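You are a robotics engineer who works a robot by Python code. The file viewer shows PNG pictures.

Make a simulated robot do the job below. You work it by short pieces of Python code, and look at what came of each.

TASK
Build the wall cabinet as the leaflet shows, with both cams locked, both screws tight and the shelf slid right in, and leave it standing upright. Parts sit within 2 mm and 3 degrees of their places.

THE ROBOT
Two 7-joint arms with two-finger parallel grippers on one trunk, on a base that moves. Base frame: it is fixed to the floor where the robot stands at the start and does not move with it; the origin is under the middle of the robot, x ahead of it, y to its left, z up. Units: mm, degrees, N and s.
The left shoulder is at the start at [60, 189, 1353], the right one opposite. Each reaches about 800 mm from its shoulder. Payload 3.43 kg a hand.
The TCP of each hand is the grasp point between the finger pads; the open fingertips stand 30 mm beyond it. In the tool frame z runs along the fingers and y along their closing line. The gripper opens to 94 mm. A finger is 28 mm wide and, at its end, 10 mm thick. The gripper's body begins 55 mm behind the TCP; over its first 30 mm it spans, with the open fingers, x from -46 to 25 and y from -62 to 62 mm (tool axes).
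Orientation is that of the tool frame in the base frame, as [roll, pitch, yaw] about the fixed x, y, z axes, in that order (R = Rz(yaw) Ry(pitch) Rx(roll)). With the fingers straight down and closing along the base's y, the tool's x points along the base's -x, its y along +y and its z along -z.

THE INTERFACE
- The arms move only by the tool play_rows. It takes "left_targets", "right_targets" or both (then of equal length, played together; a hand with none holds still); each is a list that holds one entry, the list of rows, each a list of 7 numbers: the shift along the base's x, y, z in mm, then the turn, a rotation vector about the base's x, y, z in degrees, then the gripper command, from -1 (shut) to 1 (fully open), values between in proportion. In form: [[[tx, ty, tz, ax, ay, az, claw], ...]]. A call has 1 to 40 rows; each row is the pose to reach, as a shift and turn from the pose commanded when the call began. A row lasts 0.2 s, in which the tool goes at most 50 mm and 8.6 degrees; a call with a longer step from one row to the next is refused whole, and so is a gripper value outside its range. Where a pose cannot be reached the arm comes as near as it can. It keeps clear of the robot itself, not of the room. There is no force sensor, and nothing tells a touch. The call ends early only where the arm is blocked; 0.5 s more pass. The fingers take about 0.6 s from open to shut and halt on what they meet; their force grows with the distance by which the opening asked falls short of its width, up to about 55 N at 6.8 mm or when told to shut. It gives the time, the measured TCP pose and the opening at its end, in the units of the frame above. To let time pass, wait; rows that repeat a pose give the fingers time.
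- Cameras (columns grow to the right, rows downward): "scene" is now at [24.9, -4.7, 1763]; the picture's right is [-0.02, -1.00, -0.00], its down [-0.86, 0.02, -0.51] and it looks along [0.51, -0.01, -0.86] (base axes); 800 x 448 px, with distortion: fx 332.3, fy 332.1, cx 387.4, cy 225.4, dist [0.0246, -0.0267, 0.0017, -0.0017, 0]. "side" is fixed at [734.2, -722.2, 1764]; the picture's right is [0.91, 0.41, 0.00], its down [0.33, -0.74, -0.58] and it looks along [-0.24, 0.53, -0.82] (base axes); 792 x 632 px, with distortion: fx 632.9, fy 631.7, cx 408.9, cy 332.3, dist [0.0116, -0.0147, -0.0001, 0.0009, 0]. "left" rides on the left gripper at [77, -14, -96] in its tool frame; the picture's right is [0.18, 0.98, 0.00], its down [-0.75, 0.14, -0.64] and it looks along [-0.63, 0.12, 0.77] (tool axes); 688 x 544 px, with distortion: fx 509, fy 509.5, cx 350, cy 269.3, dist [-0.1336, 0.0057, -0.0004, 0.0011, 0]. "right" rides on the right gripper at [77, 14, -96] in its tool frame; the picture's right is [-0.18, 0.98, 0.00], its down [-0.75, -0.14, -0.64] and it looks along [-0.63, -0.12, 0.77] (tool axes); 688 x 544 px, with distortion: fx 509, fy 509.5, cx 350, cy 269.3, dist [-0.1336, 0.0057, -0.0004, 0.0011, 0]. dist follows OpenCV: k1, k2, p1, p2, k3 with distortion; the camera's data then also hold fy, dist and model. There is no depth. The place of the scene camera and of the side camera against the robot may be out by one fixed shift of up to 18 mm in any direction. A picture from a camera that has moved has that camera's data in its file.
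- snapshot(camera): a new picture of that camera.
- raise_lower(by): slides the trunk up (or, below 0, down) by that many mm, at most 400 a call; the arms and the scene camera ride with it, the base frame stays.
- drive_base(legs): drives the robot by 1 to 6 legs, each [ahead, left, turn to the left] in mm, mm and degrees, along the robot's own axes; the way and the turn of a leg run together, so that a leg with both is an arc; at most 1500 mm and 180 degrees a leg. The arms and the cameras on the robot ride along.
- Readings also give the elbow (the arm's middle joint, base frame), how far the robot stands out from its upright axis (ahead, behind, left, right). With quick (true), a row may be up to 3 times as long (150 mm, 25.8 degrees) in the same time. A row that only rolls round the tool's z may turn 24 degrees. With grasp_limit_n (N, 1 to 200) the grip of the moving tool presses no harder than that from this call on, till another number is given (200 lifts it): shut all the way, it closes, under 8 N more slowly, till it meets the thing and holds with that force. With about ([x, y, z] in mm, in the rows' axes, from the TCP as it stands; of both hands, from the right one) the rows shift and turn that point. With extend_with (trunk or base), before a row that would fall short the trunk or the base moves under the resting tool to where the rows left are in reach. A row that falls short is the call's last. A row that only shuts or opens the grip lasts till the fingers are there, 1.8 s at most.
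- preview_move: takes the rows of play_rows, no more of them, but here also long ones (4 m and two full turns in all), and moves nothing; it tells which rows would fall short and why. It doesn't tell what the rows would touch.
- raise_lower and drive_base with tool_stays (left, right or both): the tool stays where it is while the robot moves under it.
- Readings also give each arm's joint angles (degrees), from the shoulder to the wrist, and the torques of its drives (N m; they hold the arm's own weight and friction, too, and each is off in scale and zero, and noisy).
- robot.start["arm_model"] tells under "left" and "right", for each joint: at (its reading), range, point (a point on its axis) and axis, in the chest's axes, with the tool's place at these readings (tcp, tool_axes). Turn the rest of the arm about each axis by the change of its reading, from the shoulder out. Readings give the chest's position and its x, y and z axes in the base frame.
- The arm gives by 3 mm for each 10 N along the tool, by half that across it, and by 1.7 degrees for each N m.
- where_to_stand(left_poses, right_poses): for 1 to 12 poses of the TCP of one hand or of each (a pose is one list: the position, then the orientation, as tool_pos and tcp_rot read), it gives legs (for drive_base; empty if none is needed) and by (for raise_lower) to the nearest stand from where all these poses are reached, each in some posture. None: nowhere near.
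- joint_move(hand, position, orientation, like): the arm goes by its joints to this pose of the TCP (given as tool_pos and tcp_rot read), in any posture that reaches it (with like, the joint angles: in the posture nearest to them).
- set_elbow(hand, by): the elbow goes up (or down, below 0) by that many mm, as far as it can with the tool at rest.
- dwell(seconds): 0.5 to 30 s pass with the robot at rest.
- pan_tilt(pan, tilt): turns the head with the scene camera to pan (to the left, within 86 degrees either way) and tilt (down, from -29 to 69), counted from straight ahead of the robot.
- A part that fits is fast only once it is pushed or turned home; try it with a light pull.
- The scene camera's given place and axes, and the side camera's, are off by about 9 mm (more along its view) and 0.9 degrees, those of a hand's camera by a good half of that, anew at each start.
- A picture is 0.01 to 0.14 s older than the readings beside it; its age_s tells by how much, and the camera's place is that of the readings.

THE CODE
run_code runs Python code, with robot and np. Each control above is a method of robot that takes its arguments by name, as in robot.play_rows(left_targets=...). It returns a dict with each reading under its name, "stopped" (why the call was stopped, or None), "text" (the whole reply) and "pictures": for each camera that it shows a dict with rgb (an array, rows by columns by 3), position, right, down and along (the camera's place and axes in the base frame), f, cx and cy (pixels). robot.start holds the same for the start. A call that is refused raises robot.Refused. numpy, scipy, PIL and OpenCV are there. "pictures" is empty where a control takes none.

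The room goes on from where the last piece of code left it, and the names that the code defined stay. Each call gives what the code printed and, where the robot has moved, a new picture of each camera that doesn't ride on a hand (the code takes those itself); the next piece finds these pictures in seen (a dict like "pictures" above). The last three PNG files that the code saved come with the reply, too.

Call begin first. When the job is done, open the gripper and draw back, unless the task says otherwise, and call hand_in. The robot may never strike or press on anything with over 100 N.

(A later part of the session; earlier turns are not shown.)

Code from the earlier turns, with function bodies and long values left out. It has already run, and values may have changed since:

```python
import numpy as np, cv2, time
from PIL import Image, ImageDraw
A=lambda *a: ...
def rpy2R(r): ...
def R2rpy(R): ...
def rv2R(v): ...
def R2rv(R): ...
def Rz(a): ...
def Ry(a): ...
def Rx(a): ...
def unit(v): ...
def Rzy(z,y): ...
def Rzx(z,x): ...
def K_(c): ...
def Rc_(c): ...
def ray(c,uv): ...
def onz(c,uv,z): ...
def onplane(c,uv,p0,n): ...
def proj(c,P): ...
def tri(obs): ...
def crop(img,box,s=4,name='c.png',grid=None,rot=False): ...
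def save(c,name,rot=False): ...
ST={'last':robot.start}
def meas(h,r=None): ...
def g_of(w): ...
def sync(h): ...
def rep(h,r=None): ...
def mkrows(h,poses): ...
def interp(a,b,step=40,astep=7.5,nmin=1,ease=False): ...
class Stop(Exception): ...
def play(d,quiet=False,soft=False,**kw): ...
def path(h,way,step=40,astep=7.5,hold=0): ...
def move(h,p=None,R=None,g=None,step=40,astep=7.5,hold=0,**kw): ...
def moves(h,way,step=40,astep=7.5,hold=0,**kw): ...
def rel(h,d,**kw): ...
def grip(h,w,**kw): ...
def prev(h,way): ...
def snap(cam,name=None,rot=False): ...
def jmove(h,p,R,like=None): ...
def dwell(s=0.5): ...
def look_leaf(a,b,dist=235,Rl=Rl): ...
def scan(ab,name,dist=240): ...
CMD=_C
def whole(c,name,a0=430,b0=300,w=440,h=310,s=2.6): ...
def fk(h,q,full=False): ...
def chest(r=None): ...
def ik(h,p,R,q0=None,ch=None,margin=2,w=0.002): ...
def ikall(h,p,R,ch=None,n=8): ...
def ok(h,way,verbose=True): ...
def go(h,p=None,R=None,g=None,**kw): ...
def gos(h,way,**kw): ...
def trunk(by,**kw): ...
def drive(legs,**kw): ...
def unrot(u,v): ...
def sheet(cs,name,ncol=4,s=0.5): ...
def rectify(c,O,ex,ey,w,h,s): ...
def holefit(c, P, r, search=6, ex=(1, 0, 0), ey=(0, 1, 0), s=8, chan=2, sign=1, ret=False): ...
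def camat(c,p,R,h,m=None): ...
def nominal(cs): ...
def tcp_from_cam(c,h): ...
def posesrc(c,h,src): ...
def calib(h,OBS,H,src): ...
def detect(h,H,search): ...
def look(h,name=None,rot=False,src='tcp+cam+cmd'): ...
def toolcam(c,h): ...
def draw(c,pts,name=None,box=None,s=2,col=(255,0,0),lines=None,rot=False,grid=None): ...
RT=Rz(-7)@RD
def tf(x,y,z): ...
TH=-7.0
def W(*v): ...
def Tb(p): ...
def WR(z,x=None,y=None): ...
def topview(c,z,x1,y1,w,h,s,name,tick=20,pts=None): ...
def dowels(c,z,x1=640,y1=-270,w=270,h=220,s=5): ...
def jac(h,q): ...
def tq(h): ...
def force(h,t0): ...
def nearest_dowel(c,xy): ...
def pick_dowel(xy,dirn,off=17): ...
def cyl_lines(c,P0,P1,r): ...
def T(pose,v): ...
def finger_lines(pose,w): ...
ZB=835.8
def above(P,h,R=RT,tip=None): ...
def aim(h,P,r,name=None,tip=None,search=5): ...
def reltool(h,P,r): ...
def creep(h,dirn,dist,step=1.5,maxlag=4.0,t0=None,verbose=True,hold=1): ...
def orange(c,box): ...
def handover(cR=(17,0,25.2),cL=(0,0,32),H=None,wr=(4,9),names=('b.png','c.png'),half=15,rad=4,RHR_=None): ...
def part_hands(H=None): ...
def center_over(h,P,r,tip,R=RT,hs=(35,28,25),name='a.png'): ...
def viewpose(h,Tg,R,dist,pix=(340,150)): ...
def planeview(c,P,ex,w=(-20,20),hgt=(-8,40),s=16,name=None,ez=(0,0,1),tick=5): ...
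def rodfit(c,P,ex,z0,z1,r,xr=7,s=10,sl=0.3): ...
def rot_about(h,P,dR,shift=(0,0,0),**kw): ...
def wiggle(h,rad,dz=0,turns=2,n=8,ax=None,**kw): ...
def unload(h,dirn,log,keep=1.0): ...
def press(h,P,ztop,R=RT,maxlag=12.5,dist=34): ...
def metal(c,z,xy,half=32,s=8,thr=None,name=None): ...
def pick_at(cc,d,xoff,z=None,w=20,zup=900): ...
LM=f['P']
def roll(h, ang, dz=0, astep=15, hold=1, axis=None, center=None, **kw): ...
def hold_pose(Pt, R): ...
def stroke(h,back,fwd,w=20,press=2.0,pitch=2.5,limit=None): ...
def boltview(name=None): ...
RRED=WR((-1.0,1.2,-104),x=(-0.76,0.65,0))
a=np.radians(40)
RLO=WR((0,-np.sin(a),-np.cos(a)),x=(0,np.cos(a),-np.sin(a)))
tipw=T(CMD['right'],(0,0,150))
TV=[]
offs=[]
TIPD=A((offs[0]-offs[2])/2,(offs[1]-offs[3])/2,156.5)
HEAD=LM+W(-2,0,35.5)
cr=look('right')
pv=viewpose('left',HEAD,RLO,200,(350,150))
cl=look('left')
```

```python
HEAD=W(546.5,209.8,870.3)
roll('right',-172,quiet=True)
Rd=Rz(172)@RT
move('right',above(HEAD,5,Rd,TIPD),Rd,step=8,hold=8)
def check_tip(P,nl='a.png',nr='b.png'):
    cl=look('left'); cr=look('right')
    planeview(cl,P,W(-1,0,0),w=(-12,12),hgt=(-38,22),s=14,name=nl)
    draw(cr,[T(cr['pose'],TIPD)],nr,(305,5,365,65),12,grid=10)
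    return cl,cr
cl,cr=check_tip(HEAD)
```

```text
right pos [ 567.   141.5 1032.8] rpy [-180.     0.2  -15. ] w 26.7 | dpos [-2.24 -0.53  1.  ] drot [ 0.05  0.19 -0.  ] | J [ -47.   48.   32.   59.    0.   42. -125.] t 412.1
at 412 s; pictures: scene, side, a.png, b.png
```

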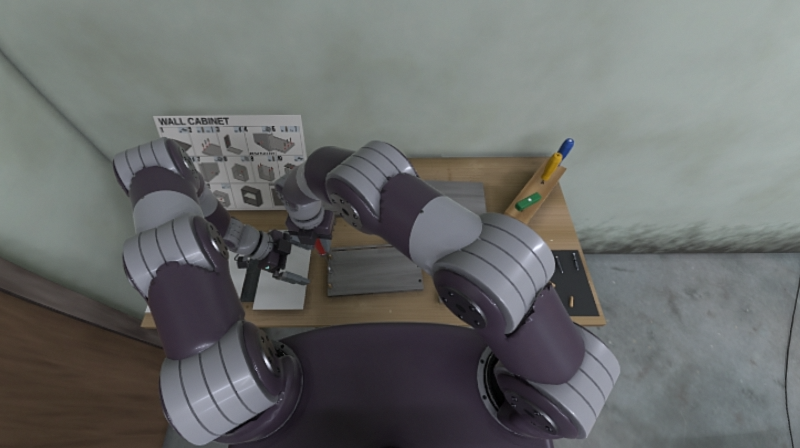

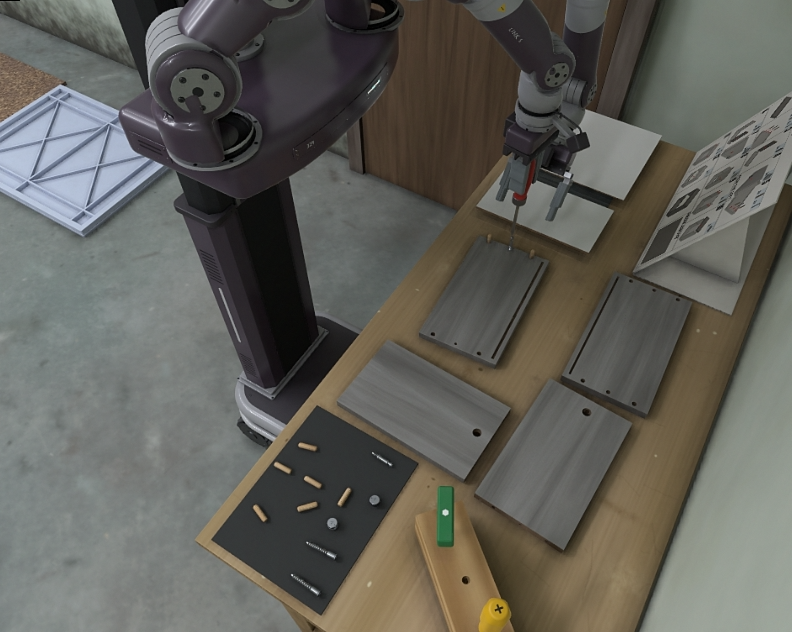

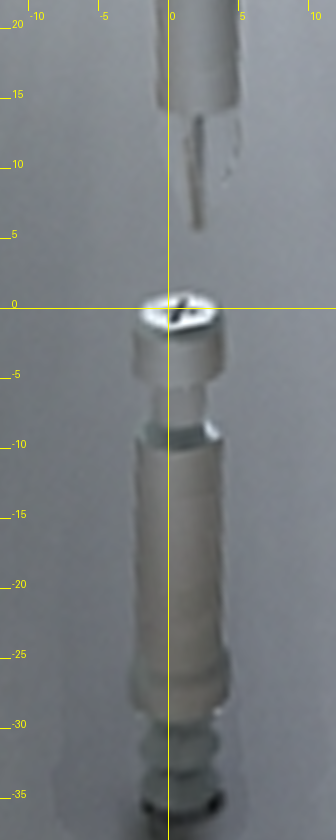

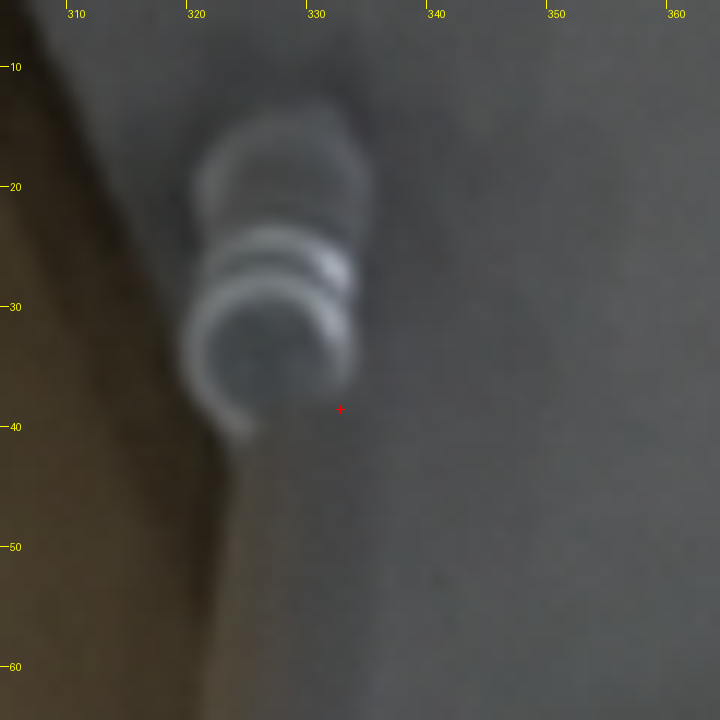

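```python
rel('right',W(1.3,2.3,-3),hold=6)
cl,cr=check_tip(HEAD)
```

```text
right pos [ 569.2  142.6 1029.5] rpy [-180.     0.2  -15. ] w 26.7 | dpos [-1.61 -1.55  0.7 ] drot [ 0.05  0.19 -0.  ] | J [ -47.   49.   31.   58.    0.   42. -125.] t 413.6
at 414 s; pictures: scene, side, a.png, b.png
```

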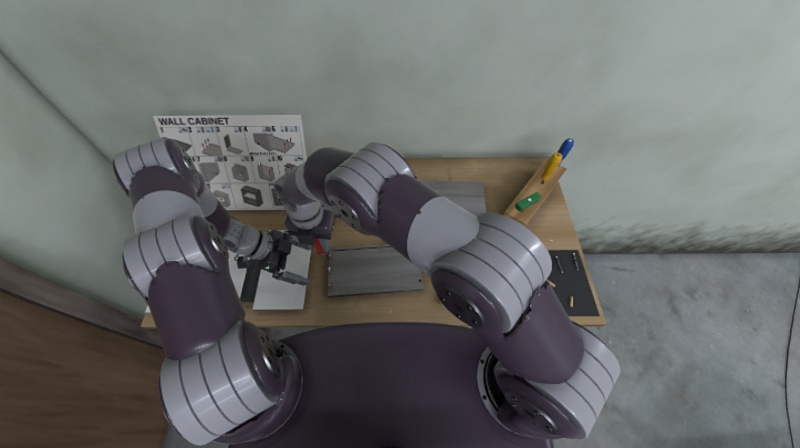

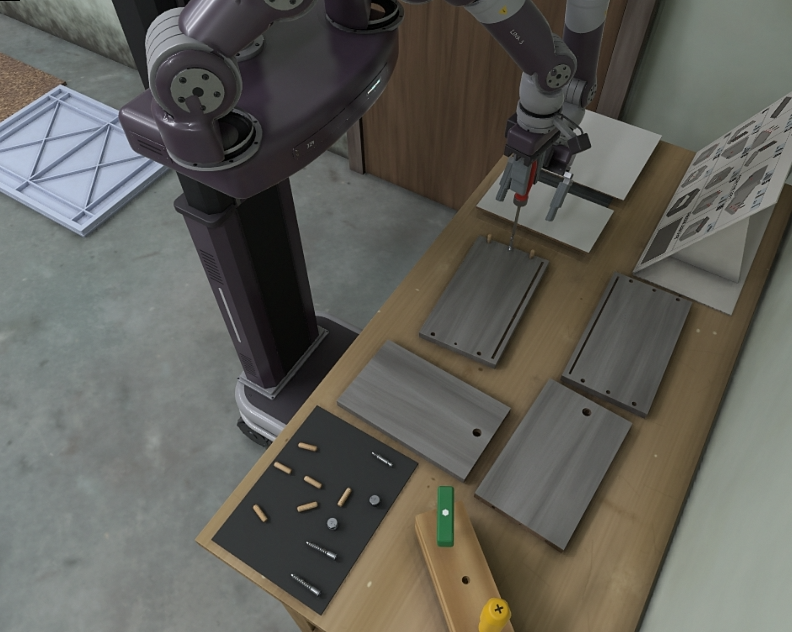

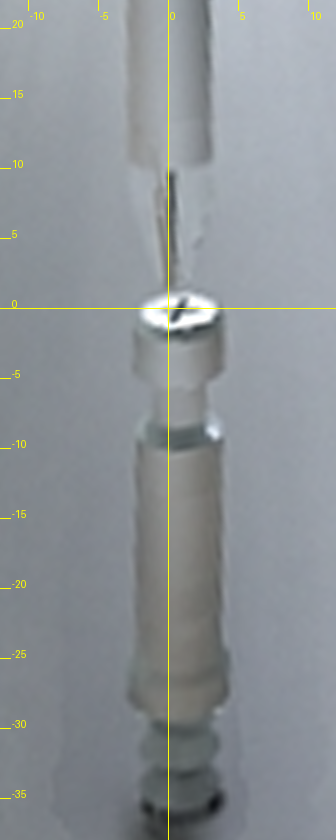

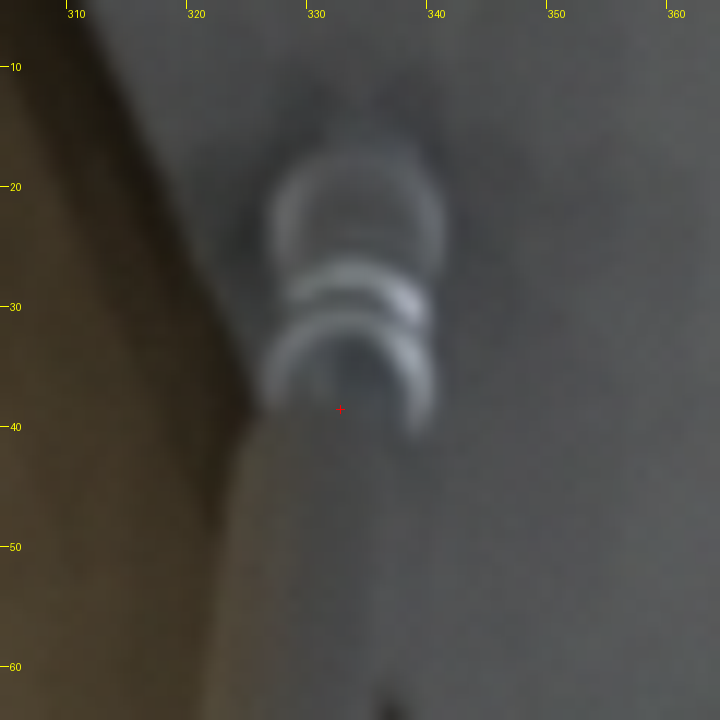

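```python
rel('right',W(-0.5,-0.5,0),hold=2,quiet=True)
log=creep('right',(0,0,-1),12,step=1.2,maxlag=4)
cl,cr=check_tip(HEAD)
```

```text
1.2 lag 0.8 e [-0.32  0.57  0.79] F [-0. -1. -0.] p [ 569.4  144.9 1028.2] w 26.7
2.4 lag 0.6 e [-0.25 -1.33  0.63] F [ 0.  1. -1.] p [ 569.4  142.8 1026.4] w 26.7
3.6 lag 1.1 e [-0.3  -0.98  1.07] F [-1. -1.  1.] p [ 568.8  143.  1026.5] w 26.7
4.8 lag 1.3 e [-0.68 -0.49  1.33] F [-1. -1.  0.] p [ 569.   143.1 1024.1] w 26.7
6.0 lag 2.7 e [-0.6  -1.12  2.7 ] F [-1. -1.  4.] p [ 569.3  142.9 1025.5] w 26.7
7.2 lag 3.9 e [-0.33 -1.02  3.91] F [-1. -1.  6.] p [ 569.6  143.  1025.5] w 26.7
8.4 lag 5.0 e [-1.05 -1.02  5.03] F [-0. -1.  7.] p [ 569.8  143.2 1025.5] w 26.7
at 418 s; pictures: scene, side, a.png, b.png
```

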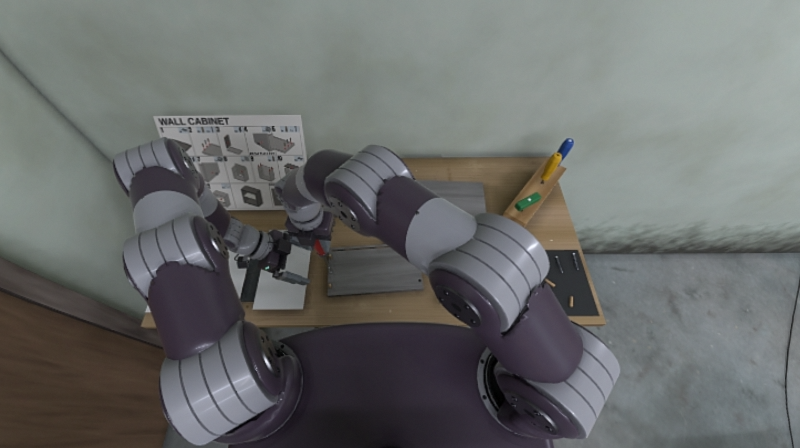

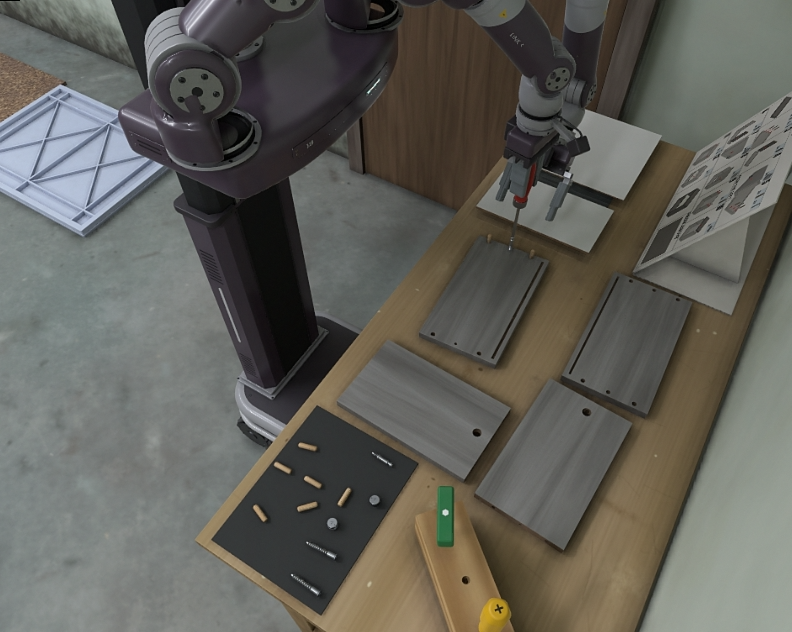

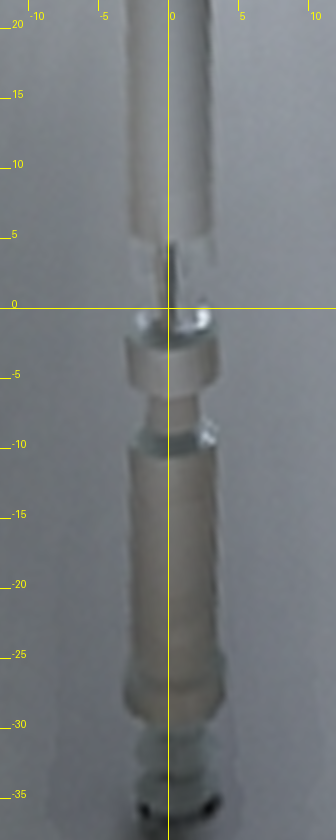

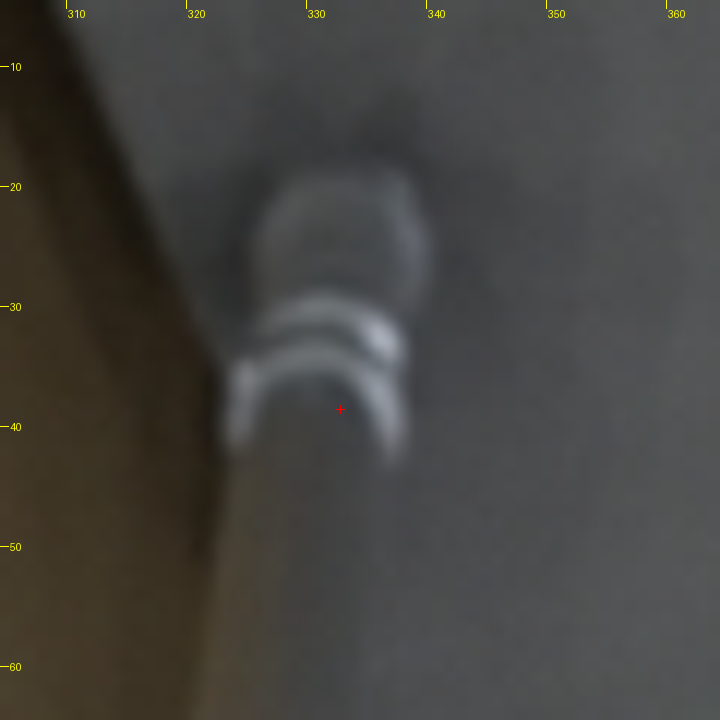

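```python
def droll(h,ang,dz=0,tip=None,**kw):
    tip=TIPD if tip is None else tip
    return roll(h,ang,dz,center=T(CMD[h],tip),**kw)
def bv(P=None):
    cl=look('left'); return planeview(cl,HEAD if P is None else P,W(-1,0,0),w=(-8,8),hgt=(-40,18),s=12)
V=[bv()]
for i in range(3):
    droll('right',30,dz=0.25,astep=8,quiet=True); p,R=meas('right'); print(p-CMD['right'][0],R2rv(R@CMD['right'][1].T),tq('right')); V.append(bv())
for i in range(2):
    droll('right',-35,astep=8,quiet=True); p,R=meas('right'); print(p-CMD['right'][0],R2rv(R@CMD['right'][1].T),tq('right')); V.append(bv())
Image.fromarray(np.hstack(V)).save('a.png')
cl=look('left','b.png',True)
```

```text
[0.12 1.16 4.95] [0.14 0.14 0.2 ] [ -0.39 -11.91  -9.    -3.15   0.28  -0.3    0.07]
[0.23 1.26 5.1 ] [0.04 0.22 0.3 ] [  0.33 -12.23  -8.64  -2.7    0.2   -0.17   0.09]
[-1.3  -1.48  5.25] [-0.07  0.12  0.3 ] [  0.05 -11.46  -8.7   -2.58   0.07  -0.18   0.14]
[-1.44  0.47  4.15] [-0.16  0.15  0.1 ] [ -0.67 -10.57  -8.08  -2.53   0.08  -0.25  -0.07]
[-1.71 -0.27  4.15] [ 0.2   0.11 -0.  ] [ -0.66 -12.69  -8.64  -2.6    0.23  -0.52  -0.07]
at 425 s; pictures: scene, side, a.png, b.png
```

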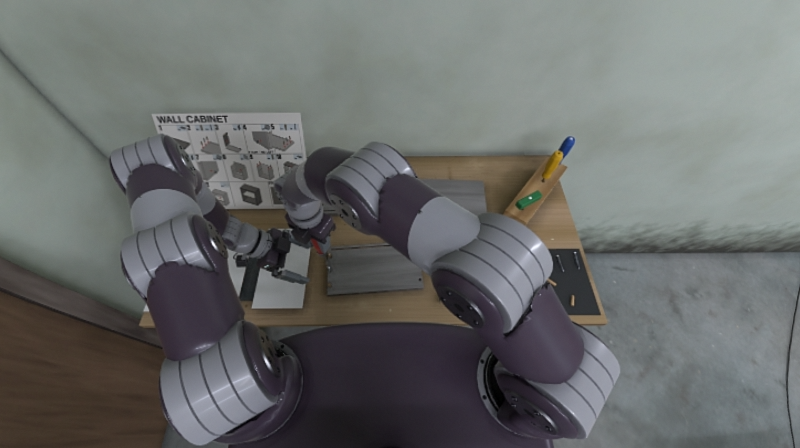

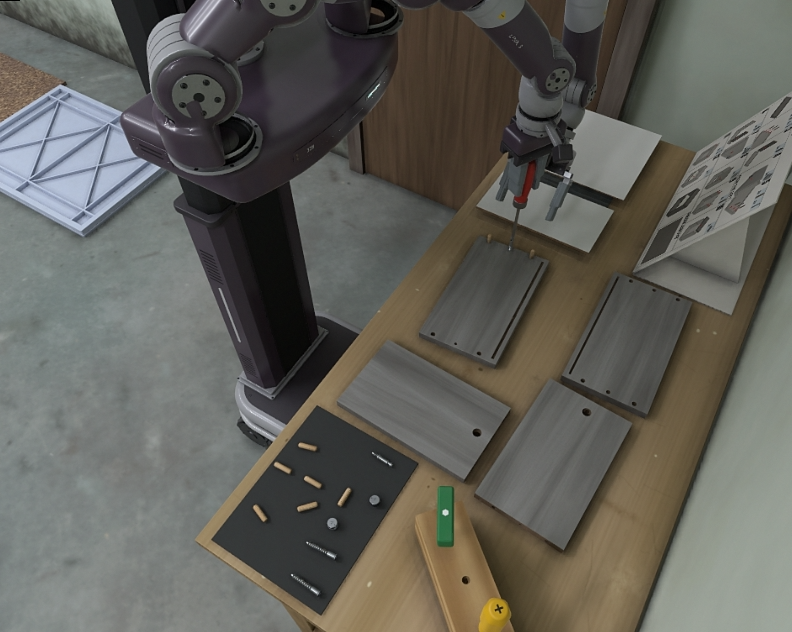

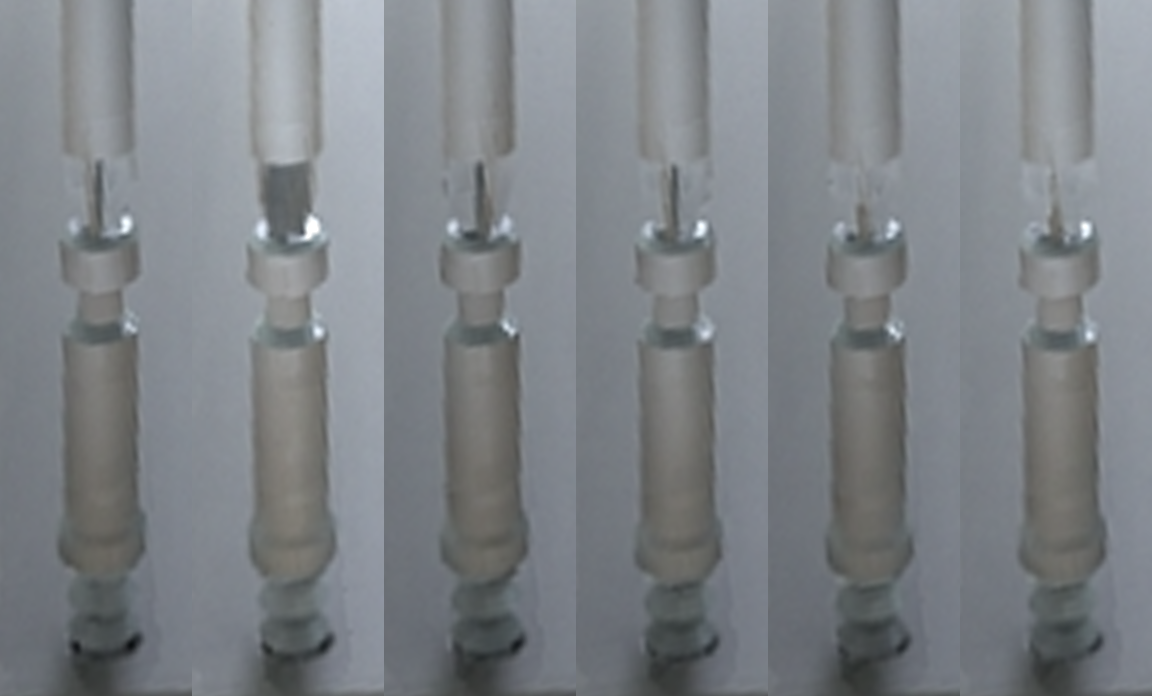

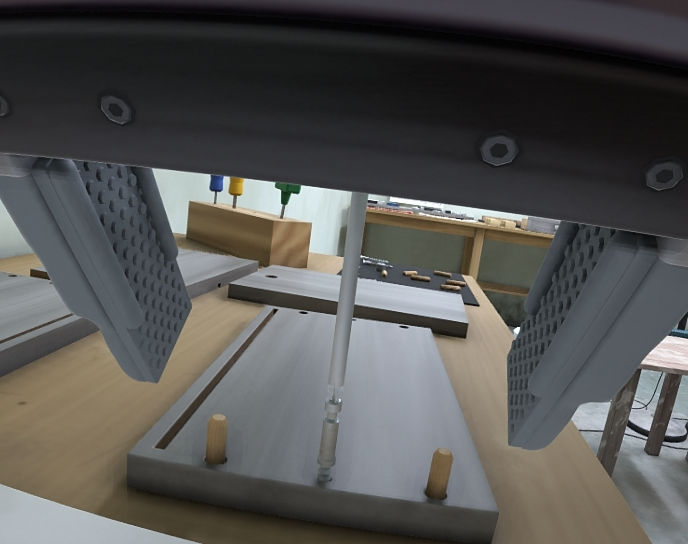

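```python
rel('right',(0,0,-1.5),quiet=True)
V=[bv()]
for i in range(5):
    droll('right',50,dz=0.3,astep=10,quiet=True); p,R=meas('right'); print(p-CMD['right'][0],R2rv(R@CMD['right'][1].T),tq('right'),ST['last']['right_joint angles'][6]); V.append(bv())
Image.fromarray(np.hstack(V)).save('a.png')
```

```text
[ 0.7  -0.39  6.15] [0.18 0.22 0.1 ] [ 0.12 -9.6  -7.47 -2.44  0.26 -0.42  0.05] -55.4
[-1.43 -0.35  5.95] [-0.07  0.07  0.6 ] [  0.08 -10.42  -6.88  -1.7    0.17  -0.29   0.07] -4.8
[-0.25  0.18  5.35] [-0.23 -0.38  0.3 ] [ -0.6  -10.3   -6.98  -1.65   0.31  -0.38   0.13] 45.9
[-0.2  -0.02  6.35] [-0.44 -0.07  0.2 ] [-0.59 -9.85 -7.01 -2.03  0.3  -0.44  0.15] 96.0
[-0.52 -0.57  6.25] [-0.32 -0.02  0.5 ] [-0.43 -9.92 -7.59 -2.24  0.46 -0.45 -0.01] 145.6
at 433 s; pictures: scene, side, a.png
```

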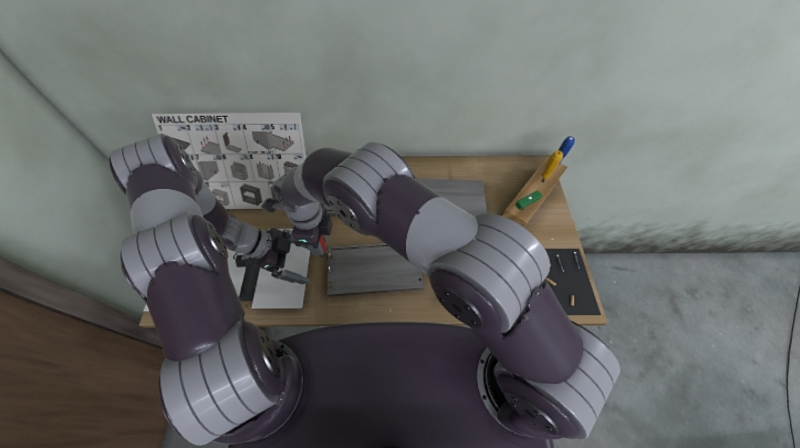

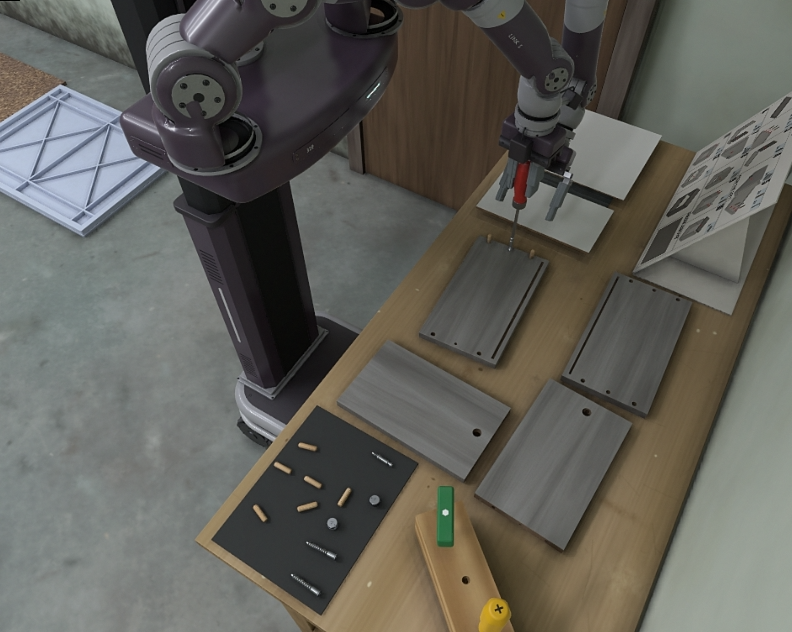

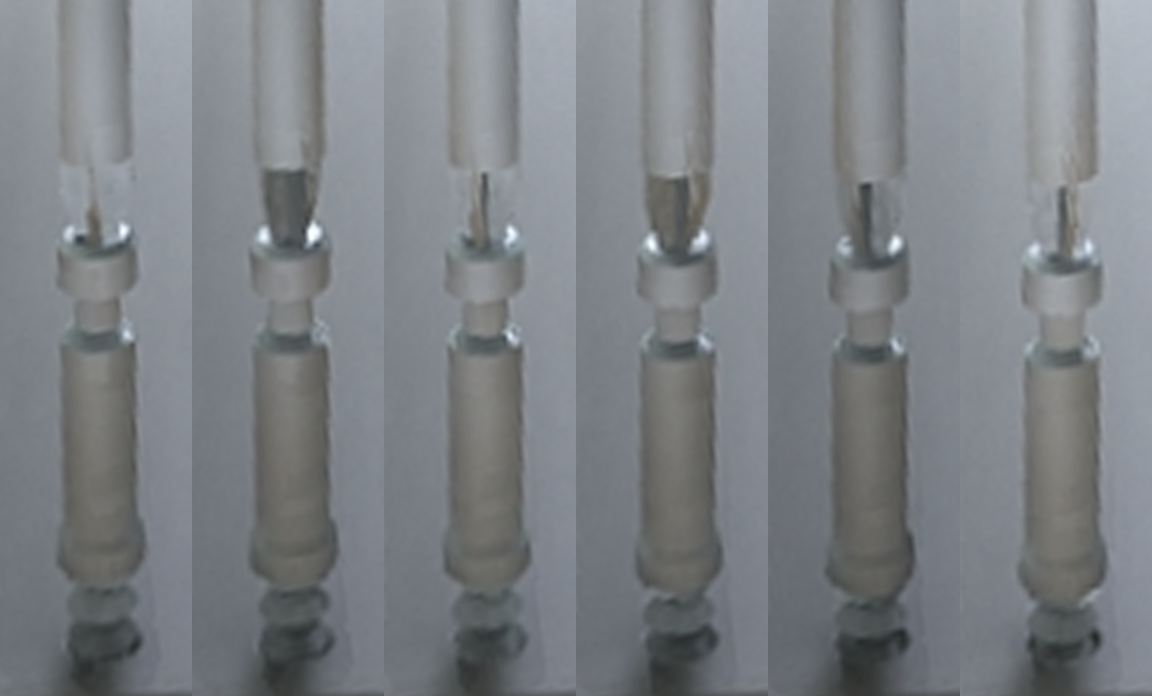

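```python
def vshift(a,b,rows=(215,380),cols=(45,150),s=12):
    g=lambda x: cv2.cvtColor(x,cv2.COLOR_RGB2GRAY).astype(np.float32)
    r=cv2.matchTemplate(g(b),g(a)[rows[0]:rows[1],cols[0]:cols[1]],cv2.TM_CCOEFF_NORMED); _,mx,_,loc=cv2.minMaxLoc(r)
    return round((loc[1]-rows[0])/s,2),round((loc[0]-cols[0])/s,2),round(mx,2)
REF=V[0]; print([vshift(REF,v) for v in V])
V=[]
for k in range(2):
    droll('right',-270,astep=20,quiet=True); print('back',vshift(REF,bv()))
    for i in range(6):
        droll('right',45,dz=0.25,astep=10,quiet=True); p,R=meas('right'); v=bv()
        print(p-CMD['right'][0],R2rv(R@CMD['right'][1].T),tq('right')[6],vshift(REF,v))
        if i%2: V.append(v)
        if tq('right')[6]>0.45: break
Image.fromarray(np.hstack(V)).save('a.png')
```

```text
[(0.0, 0.0, 1.0), (0.17, 0.08, 0.77), (0.25, 0.25, 0.86), (0.75, 0.42, 0.81), (1.08, 0.33, 0.87), (1.42, 0.5, 0.87)]
back (1.5, 0.33, 0.88)
[-0.66 -0.52  4.  ] [-0.24  0.21  0.4 ] 0.13 (1.67, 0.33, 0.92)
[-0.6   0.12  5.35] [0.12 0.07 0.3 ] 0.2 (1.83, -0.33, 0.81)
[-0.11  0.23  5.4 ] [-0.04 -0.14  0.3 ] 0.19 (2.0, -0.33, 0.89)
[-0.56 -0.33  4.95] [-0.15 -0.17  0.4 ] 0.16 (2.33, -0.33, 0.82)
[-1.15 -1.13  5.  ] [-0.45 -0.03  0.4 ] 0.15 (2.67, -0.25, 0.92)
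[-0.32 -1.87  4.95] [-0.53 -0.07  0.6 ] 0.19 (3.08, -0.33, 0.78)
back (3.0, -0.33, 0.8)
[-1.46 -0.32  5.6 ] [-0.07 -0.27  0.4 ] 0.11 (3.33, -1.58, 0.92)
[-1.9  -1.08  5.05] [ 0.21 -0.37  0.6 ] 0.2 (3.83, -1.83, 0.76)
[-1.01 -0.97  4.9 ] [ 0.1  -0.17  0.3 ] 0.12 (3.92, -1.33, 0.89)
[0.04 0.87 4.25] [-0.08 -0.29  0.7 ] 0.2 (4.42, -1.08, 0.75)
[-1.15 -0.83  4.9 ] [-0.11 -0.41  0.3 ] 0.05 (4.75, -1.08, 0.92)
[-1.12 -1.67  5.75] [-0.08 -0.29 -0.  ] -0.03 (5.0, -0.58, 0.71)
at 458 s; pictures: scene, side, a.png
```

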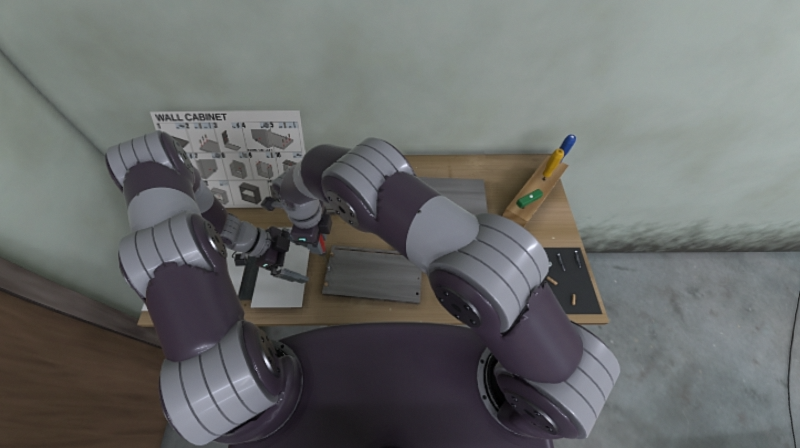

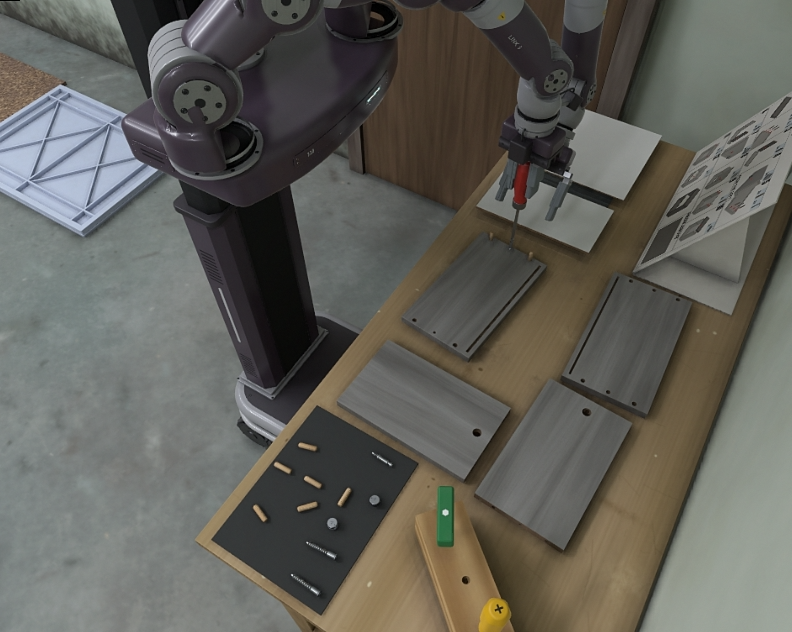

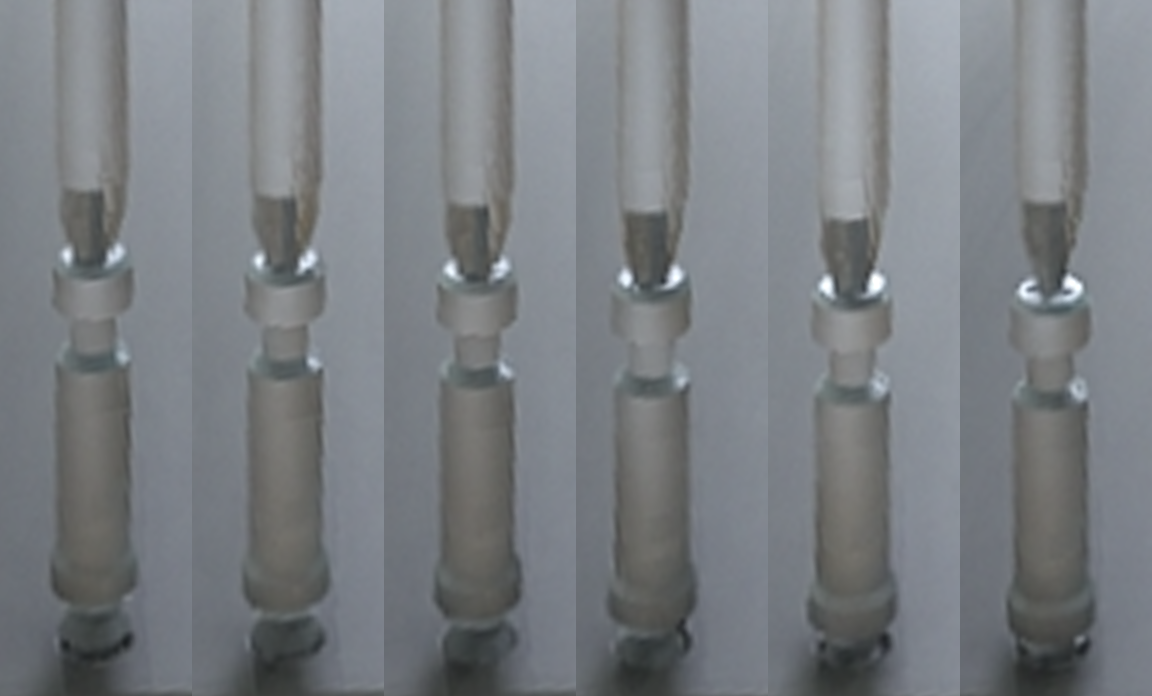

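```python
droll('right',-270,astep=20,quiet=True); v=bv(); print('back',vshift(REF,v)); V=[v]
rel('right',(0,0,-4),step=2,quiet=True)
def panel_ang():
    cl=look('left'); return cl
for i in range(5):
    droll('right',30,dz=0.25,astep=6,quiet=True); p,R=meas('right'); v=bv()
    print(p-CMD['right'][0],R2rv(R@CMD['right'][1].T),tq('right'),vshift(REF,v)); V.append(v)
    if tq('right')[6]>0.5: break
Image.fromarray(np.hstack(V)).save('a.png')
cl=look('left','b.png',True)
```

```text
back (4.83, -0.08, 0.93)
[-0.38 -0.54  8.4 ] [-0.    0.14  0.6 ] [ 0.17 -9.55 -6.35 -1.73  0.39 -0.85  0.08] (5.0, 0.0, 0.8)
[ 0.13 -0.44  8.35] [0.14 0.25 0.6 ] [-0.48 -9.46 -6.17 -1.92  0.26 -0.78  0.25] (5.17, -0.08, 0.78)
[-1.1  -0.28  8.1 ] [-0.  -0.   0.8] [-0.07 -8.04 -4.81 -0.64  0.31 -0.54  0.31] (5.42, -0.17, 0.92)
[-0.73 -0.25  8.05] [0.07 0.21 0.5 ] [ 0.45 -8.45 -6.23 -1.42  0.2  -0.39  0.23] (5.67, -0.17, 0.79)
[-1.13  1.34  8.2 ] [-0.04 -0.22  0.8 ] [ 0.81 -9.08 -5.74 -1.3   0.32 -0.45  0.3 ] (5.83, 0.0, 0.81)
at 470 s; pictures: scene, side, a.png, b.png
```

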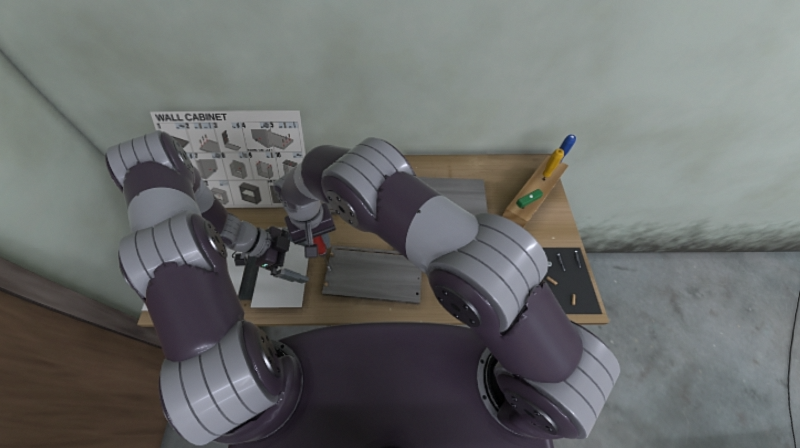

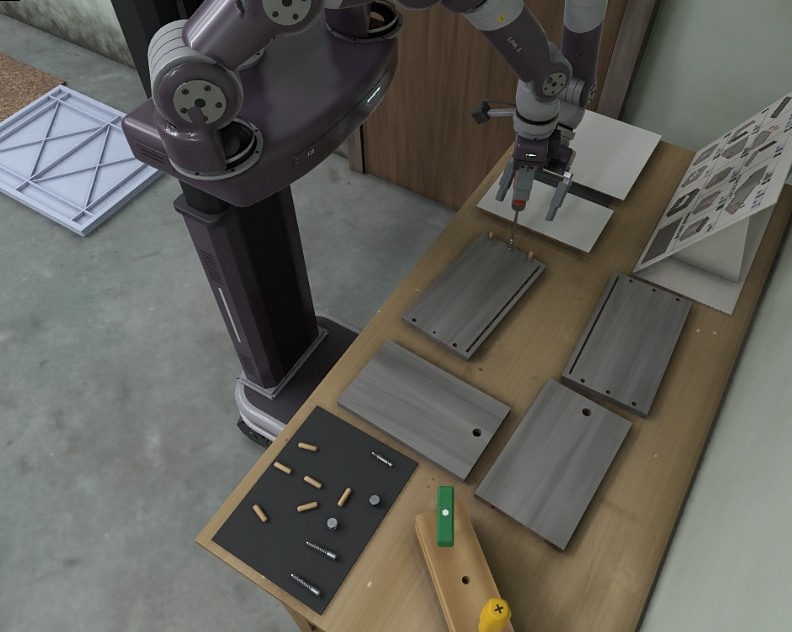

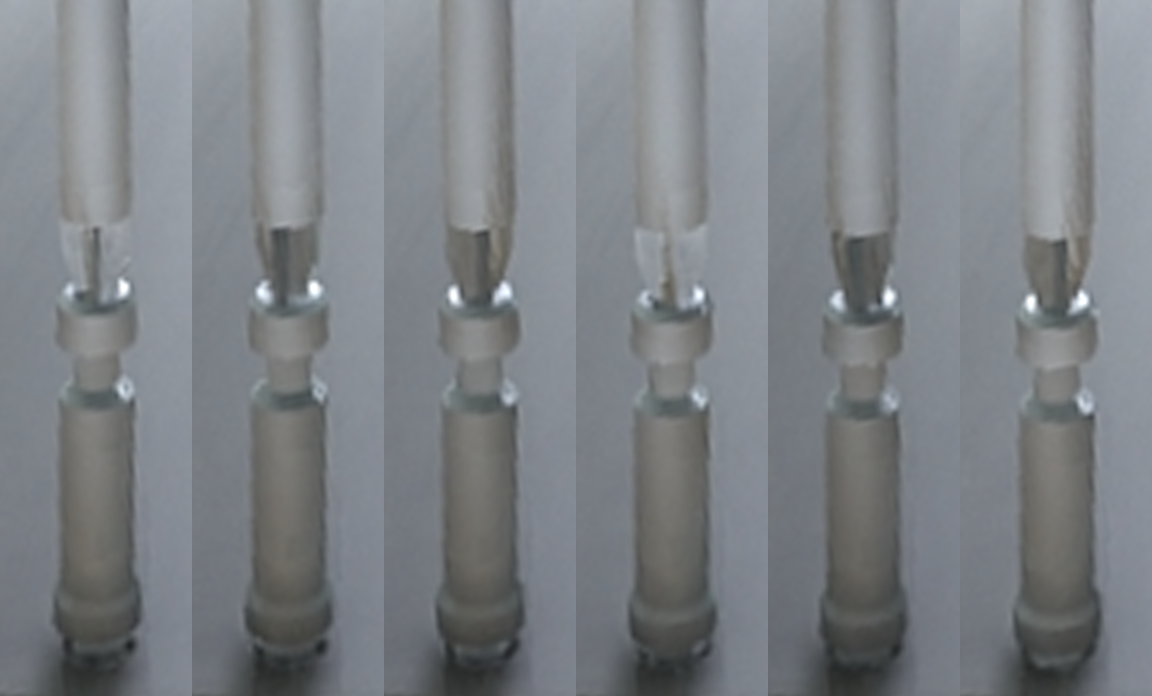

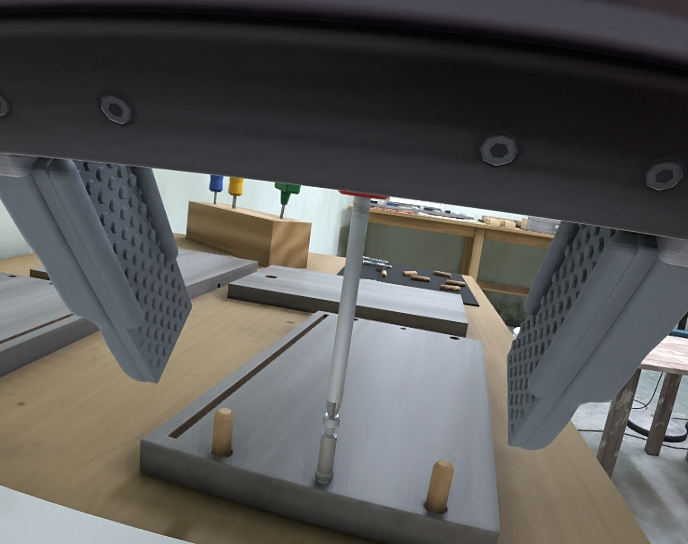

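```python
def patch_shift(a,b,box,m=25):
    g=lambda x: cv2.cvtColor(x,cv2.COLOR_RGB2GRAY).astype(np.float32)
    x0,y0,x1,y1=box; r=cv2.matchTemplate(g(b)[max(0,y0-m):y1+m,max(0,x0-m):x1+m],g(a)[y0:y1,x0:x1],cv2.TM_CCOEFF_NORMED); _,mx,_,loc=cv2.minMaxLoc(r)
    return loc[0]-min(m,x0),loc[1]-min(m,y0),round(mx,2)
ref=cl['rgb']; bx=(*unrot(340,330),*unrot(300,308))
rel('right',(0,0,-2),step=2,quiet=True); V=[]
def drive_until(n,ang=15,tmax=0.55,jmax=150):
    for i in range(n):
        if ST['last']['right_joint angles'][6]>jmax: droll('right',-200,astep=20,quiet=True); print('back')
        droll('right',ang,dz=ang/360*2.3,astep=5,quiet=True); p,R=meas('right'); cl=look('left'); v=planeview(cl,HEAD,W(-1,0,0),w=(-8,8),hgt=(-40,18),s=12)
        ps=patch_shift(ref,cl['rgb'],bx); print(p-CMD['right'][0],R2rv(R@CMD['right'][1].T),tq('right')[6],vshift(REF,v),ps); V.append(v)
        if tq('right')[6]>tmax or abs(ps[0])>5: break
drive_until(20)
Image.fromarray(np.hstack(V[-6:])).save('a.png')
cl=look('left','b.png',True)
```

```text
[-1.51  0.18  9.9 ] [-0.2 -0.1  0.6] 0.25 (5.92, -0.08, 0.9) (0, 0, 0.99)
[-1.06  0.37  9.79] [-0.29  0.08  0.8 ] 0.21 (6.08, -0.17, 0.87) (0, 0, 0.99)
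[-1.41 -0.17  9.69] [-0.19 -0.12  0.7 ] 0.34 (6.17, -0.17, 0.86) (0, 0, 0.99)
[-0.14  0.19  8.88] [-0.28 -0.14  0.9 ] 0.15 (6.33, -0.17, 0.81) (0, 0, 0.98)
[-0.55 -0.03  8.78] [-0.4  -0.12  1.1 ] 0.2 (6.42, -0.25, 0.8) (0, 0, 0.99)
[-0.75 -0.71  8.77] [-0.31 -0.4   1.  ] 0.27 (6.67, -0.25, 0.79) (0, 0, 0.97)
[-1.01 -0.32  8.67] [-0.4 -0.3  0.9] 0.23 (6.58, -0.17, 0.87) (0, 0, 0.97)
[-1.72  0.23  9.47] [-0.37 -0.22  1.  ] 0.21 (6.75, -0.17, 0.92) (0, 0, 0.97)
[-0.75 -0.83  9.46] [-0.22  0.01  0.7 ] 0.34 (6.83, -0.17, 0.88) (0, 0, 0.96)
back
[-0.68  1.17  9.86] [0.17 0.14 0.9 ] 0.26 (6.92, -0.17, 0.9) (0, 0, 0.97)
[-0.54  0.07  9.55] [0.2  0.09 0.8 ] 0.24 (7.0, -0.25, 0.79) (0, 0, 0.96)
[-0.61  0.48  9.45] [0.02 0.14 1.  ] 0.23 (7.17, -0.17, 0.77) (0, 0, 0.97)
[-0.81  0.61  9.35] [ 0.13 -0.06  0.7 ] 0.25 (7.25, -0.25, 0.84) (0, 0, 0.96)
[0.03 0.87 8.54] [ 0.05 -0.5   0.8 ] 0.45 (7.42, -1.5, 0.88) (-25, -3, 0.58)
at 487 s; pictures: scene, side, a.png, b.png
```

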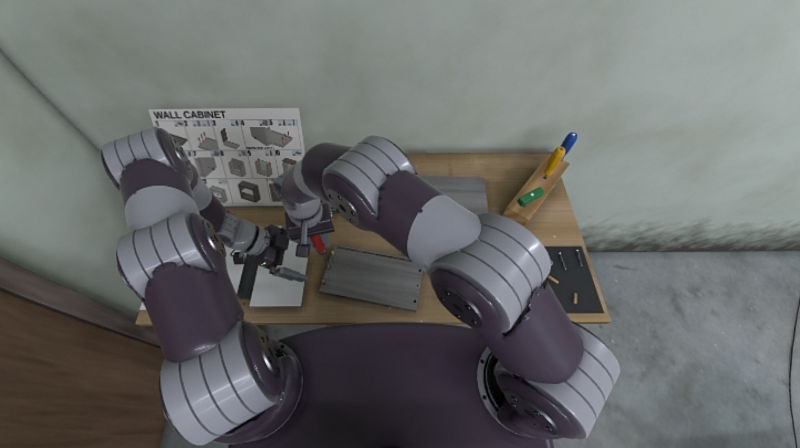

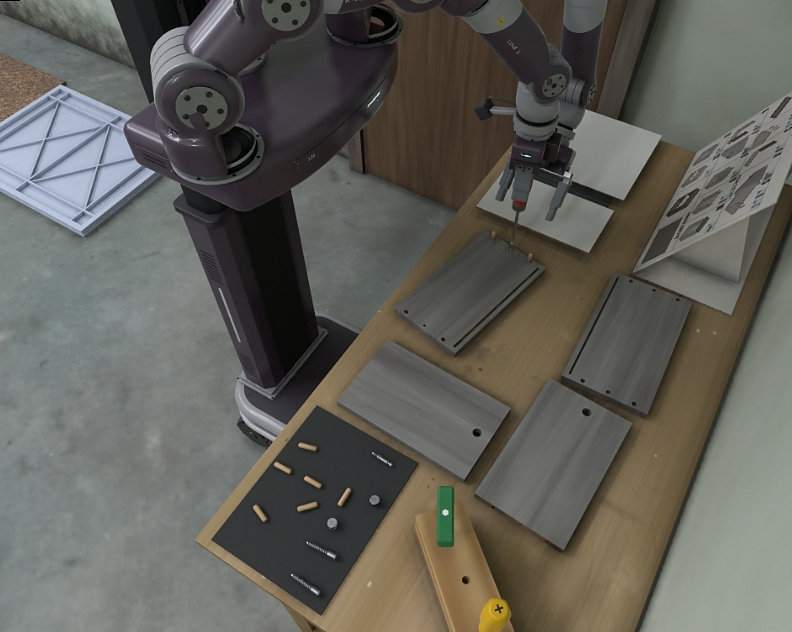

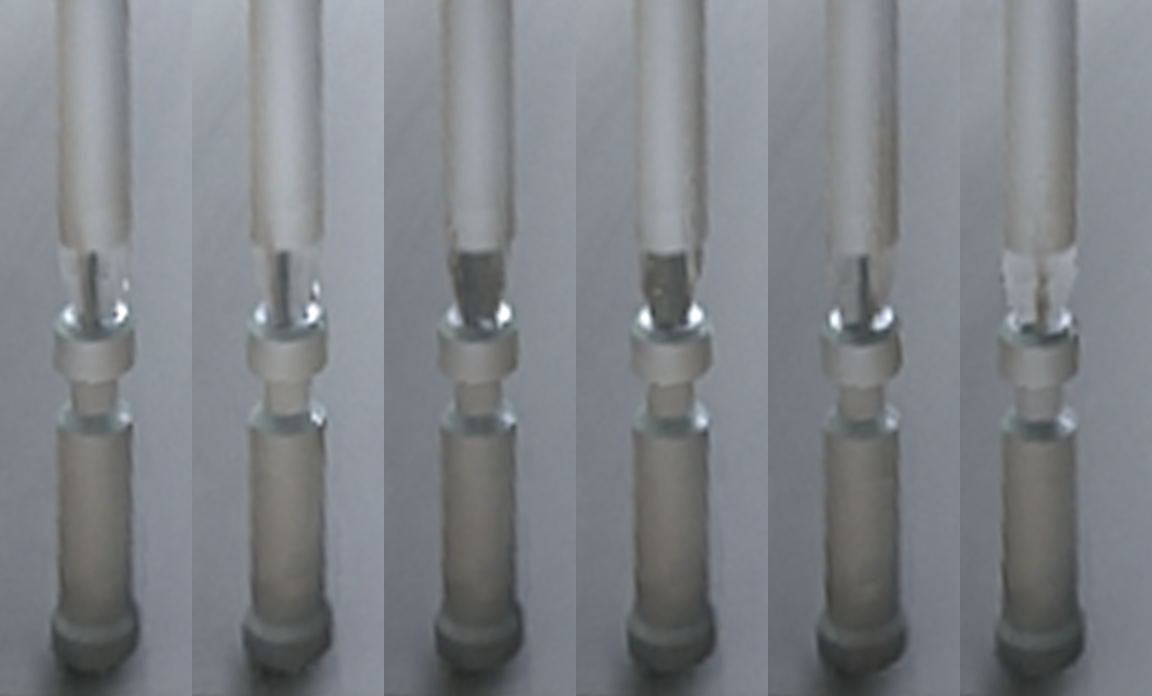

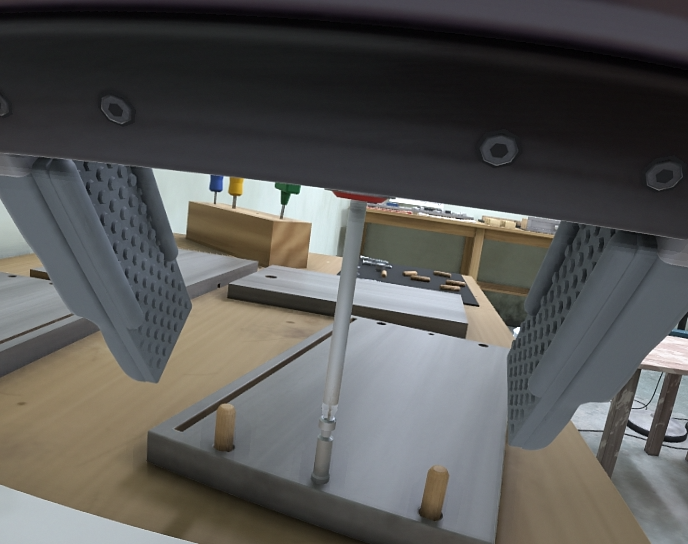

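```python
rel('right',(0,0,10),step=4,quiet=True)
rel('right',(0,0,25),step=8,quiet=True)
cl=look('left'); planeview(cl,HEAD,W(-1,0,0),w=(-12,12),hgt=(-42,5),s=14,name='a.png')
go('left',W(500,300,1000),RLO,quiet=True)
go('right',W(540,100,1100),RT,quiet=True)
go('right',W(520,-80,1100),RT,quiet=True)
trunk(1370-ST['last']['chest position'][2])
def base_t():
    x,y,hd=ST['last']['robot x, y, heading']; return Tb(A(x,y,0))[:2],hd
def drive_to(x,y,hd=TH,**kw):
    bx,by,h0=ST['last']['robot x, y, heading']; d=Rz(-h0)@(W(x,y,0)-A(bx,by,0))
    r=drive([[float(d[0]),float(d[1]),float(hd-h0)]],**kw); dwell(1.5); sync('left'); sync('right'); print('base(table)',base_t(),'L',Tb(CMD['left'][0]),'R',Tb(CMD['right'][0]))
drive_to(267,-100)
```

```text
chest [160.7, 18.7, 1368.9] None []
base [256.8, -134.2, -7.3] chest [258.5, -133.2, 1369.5] None []
base(table) (array([ 271.23, -101.8 ]), -7.3) L [ 616.33  161.31 1078.9 ] R [ 633.39 -218.03 1180.3 ]
at 499 s; pictures: scene, side, a.png
```

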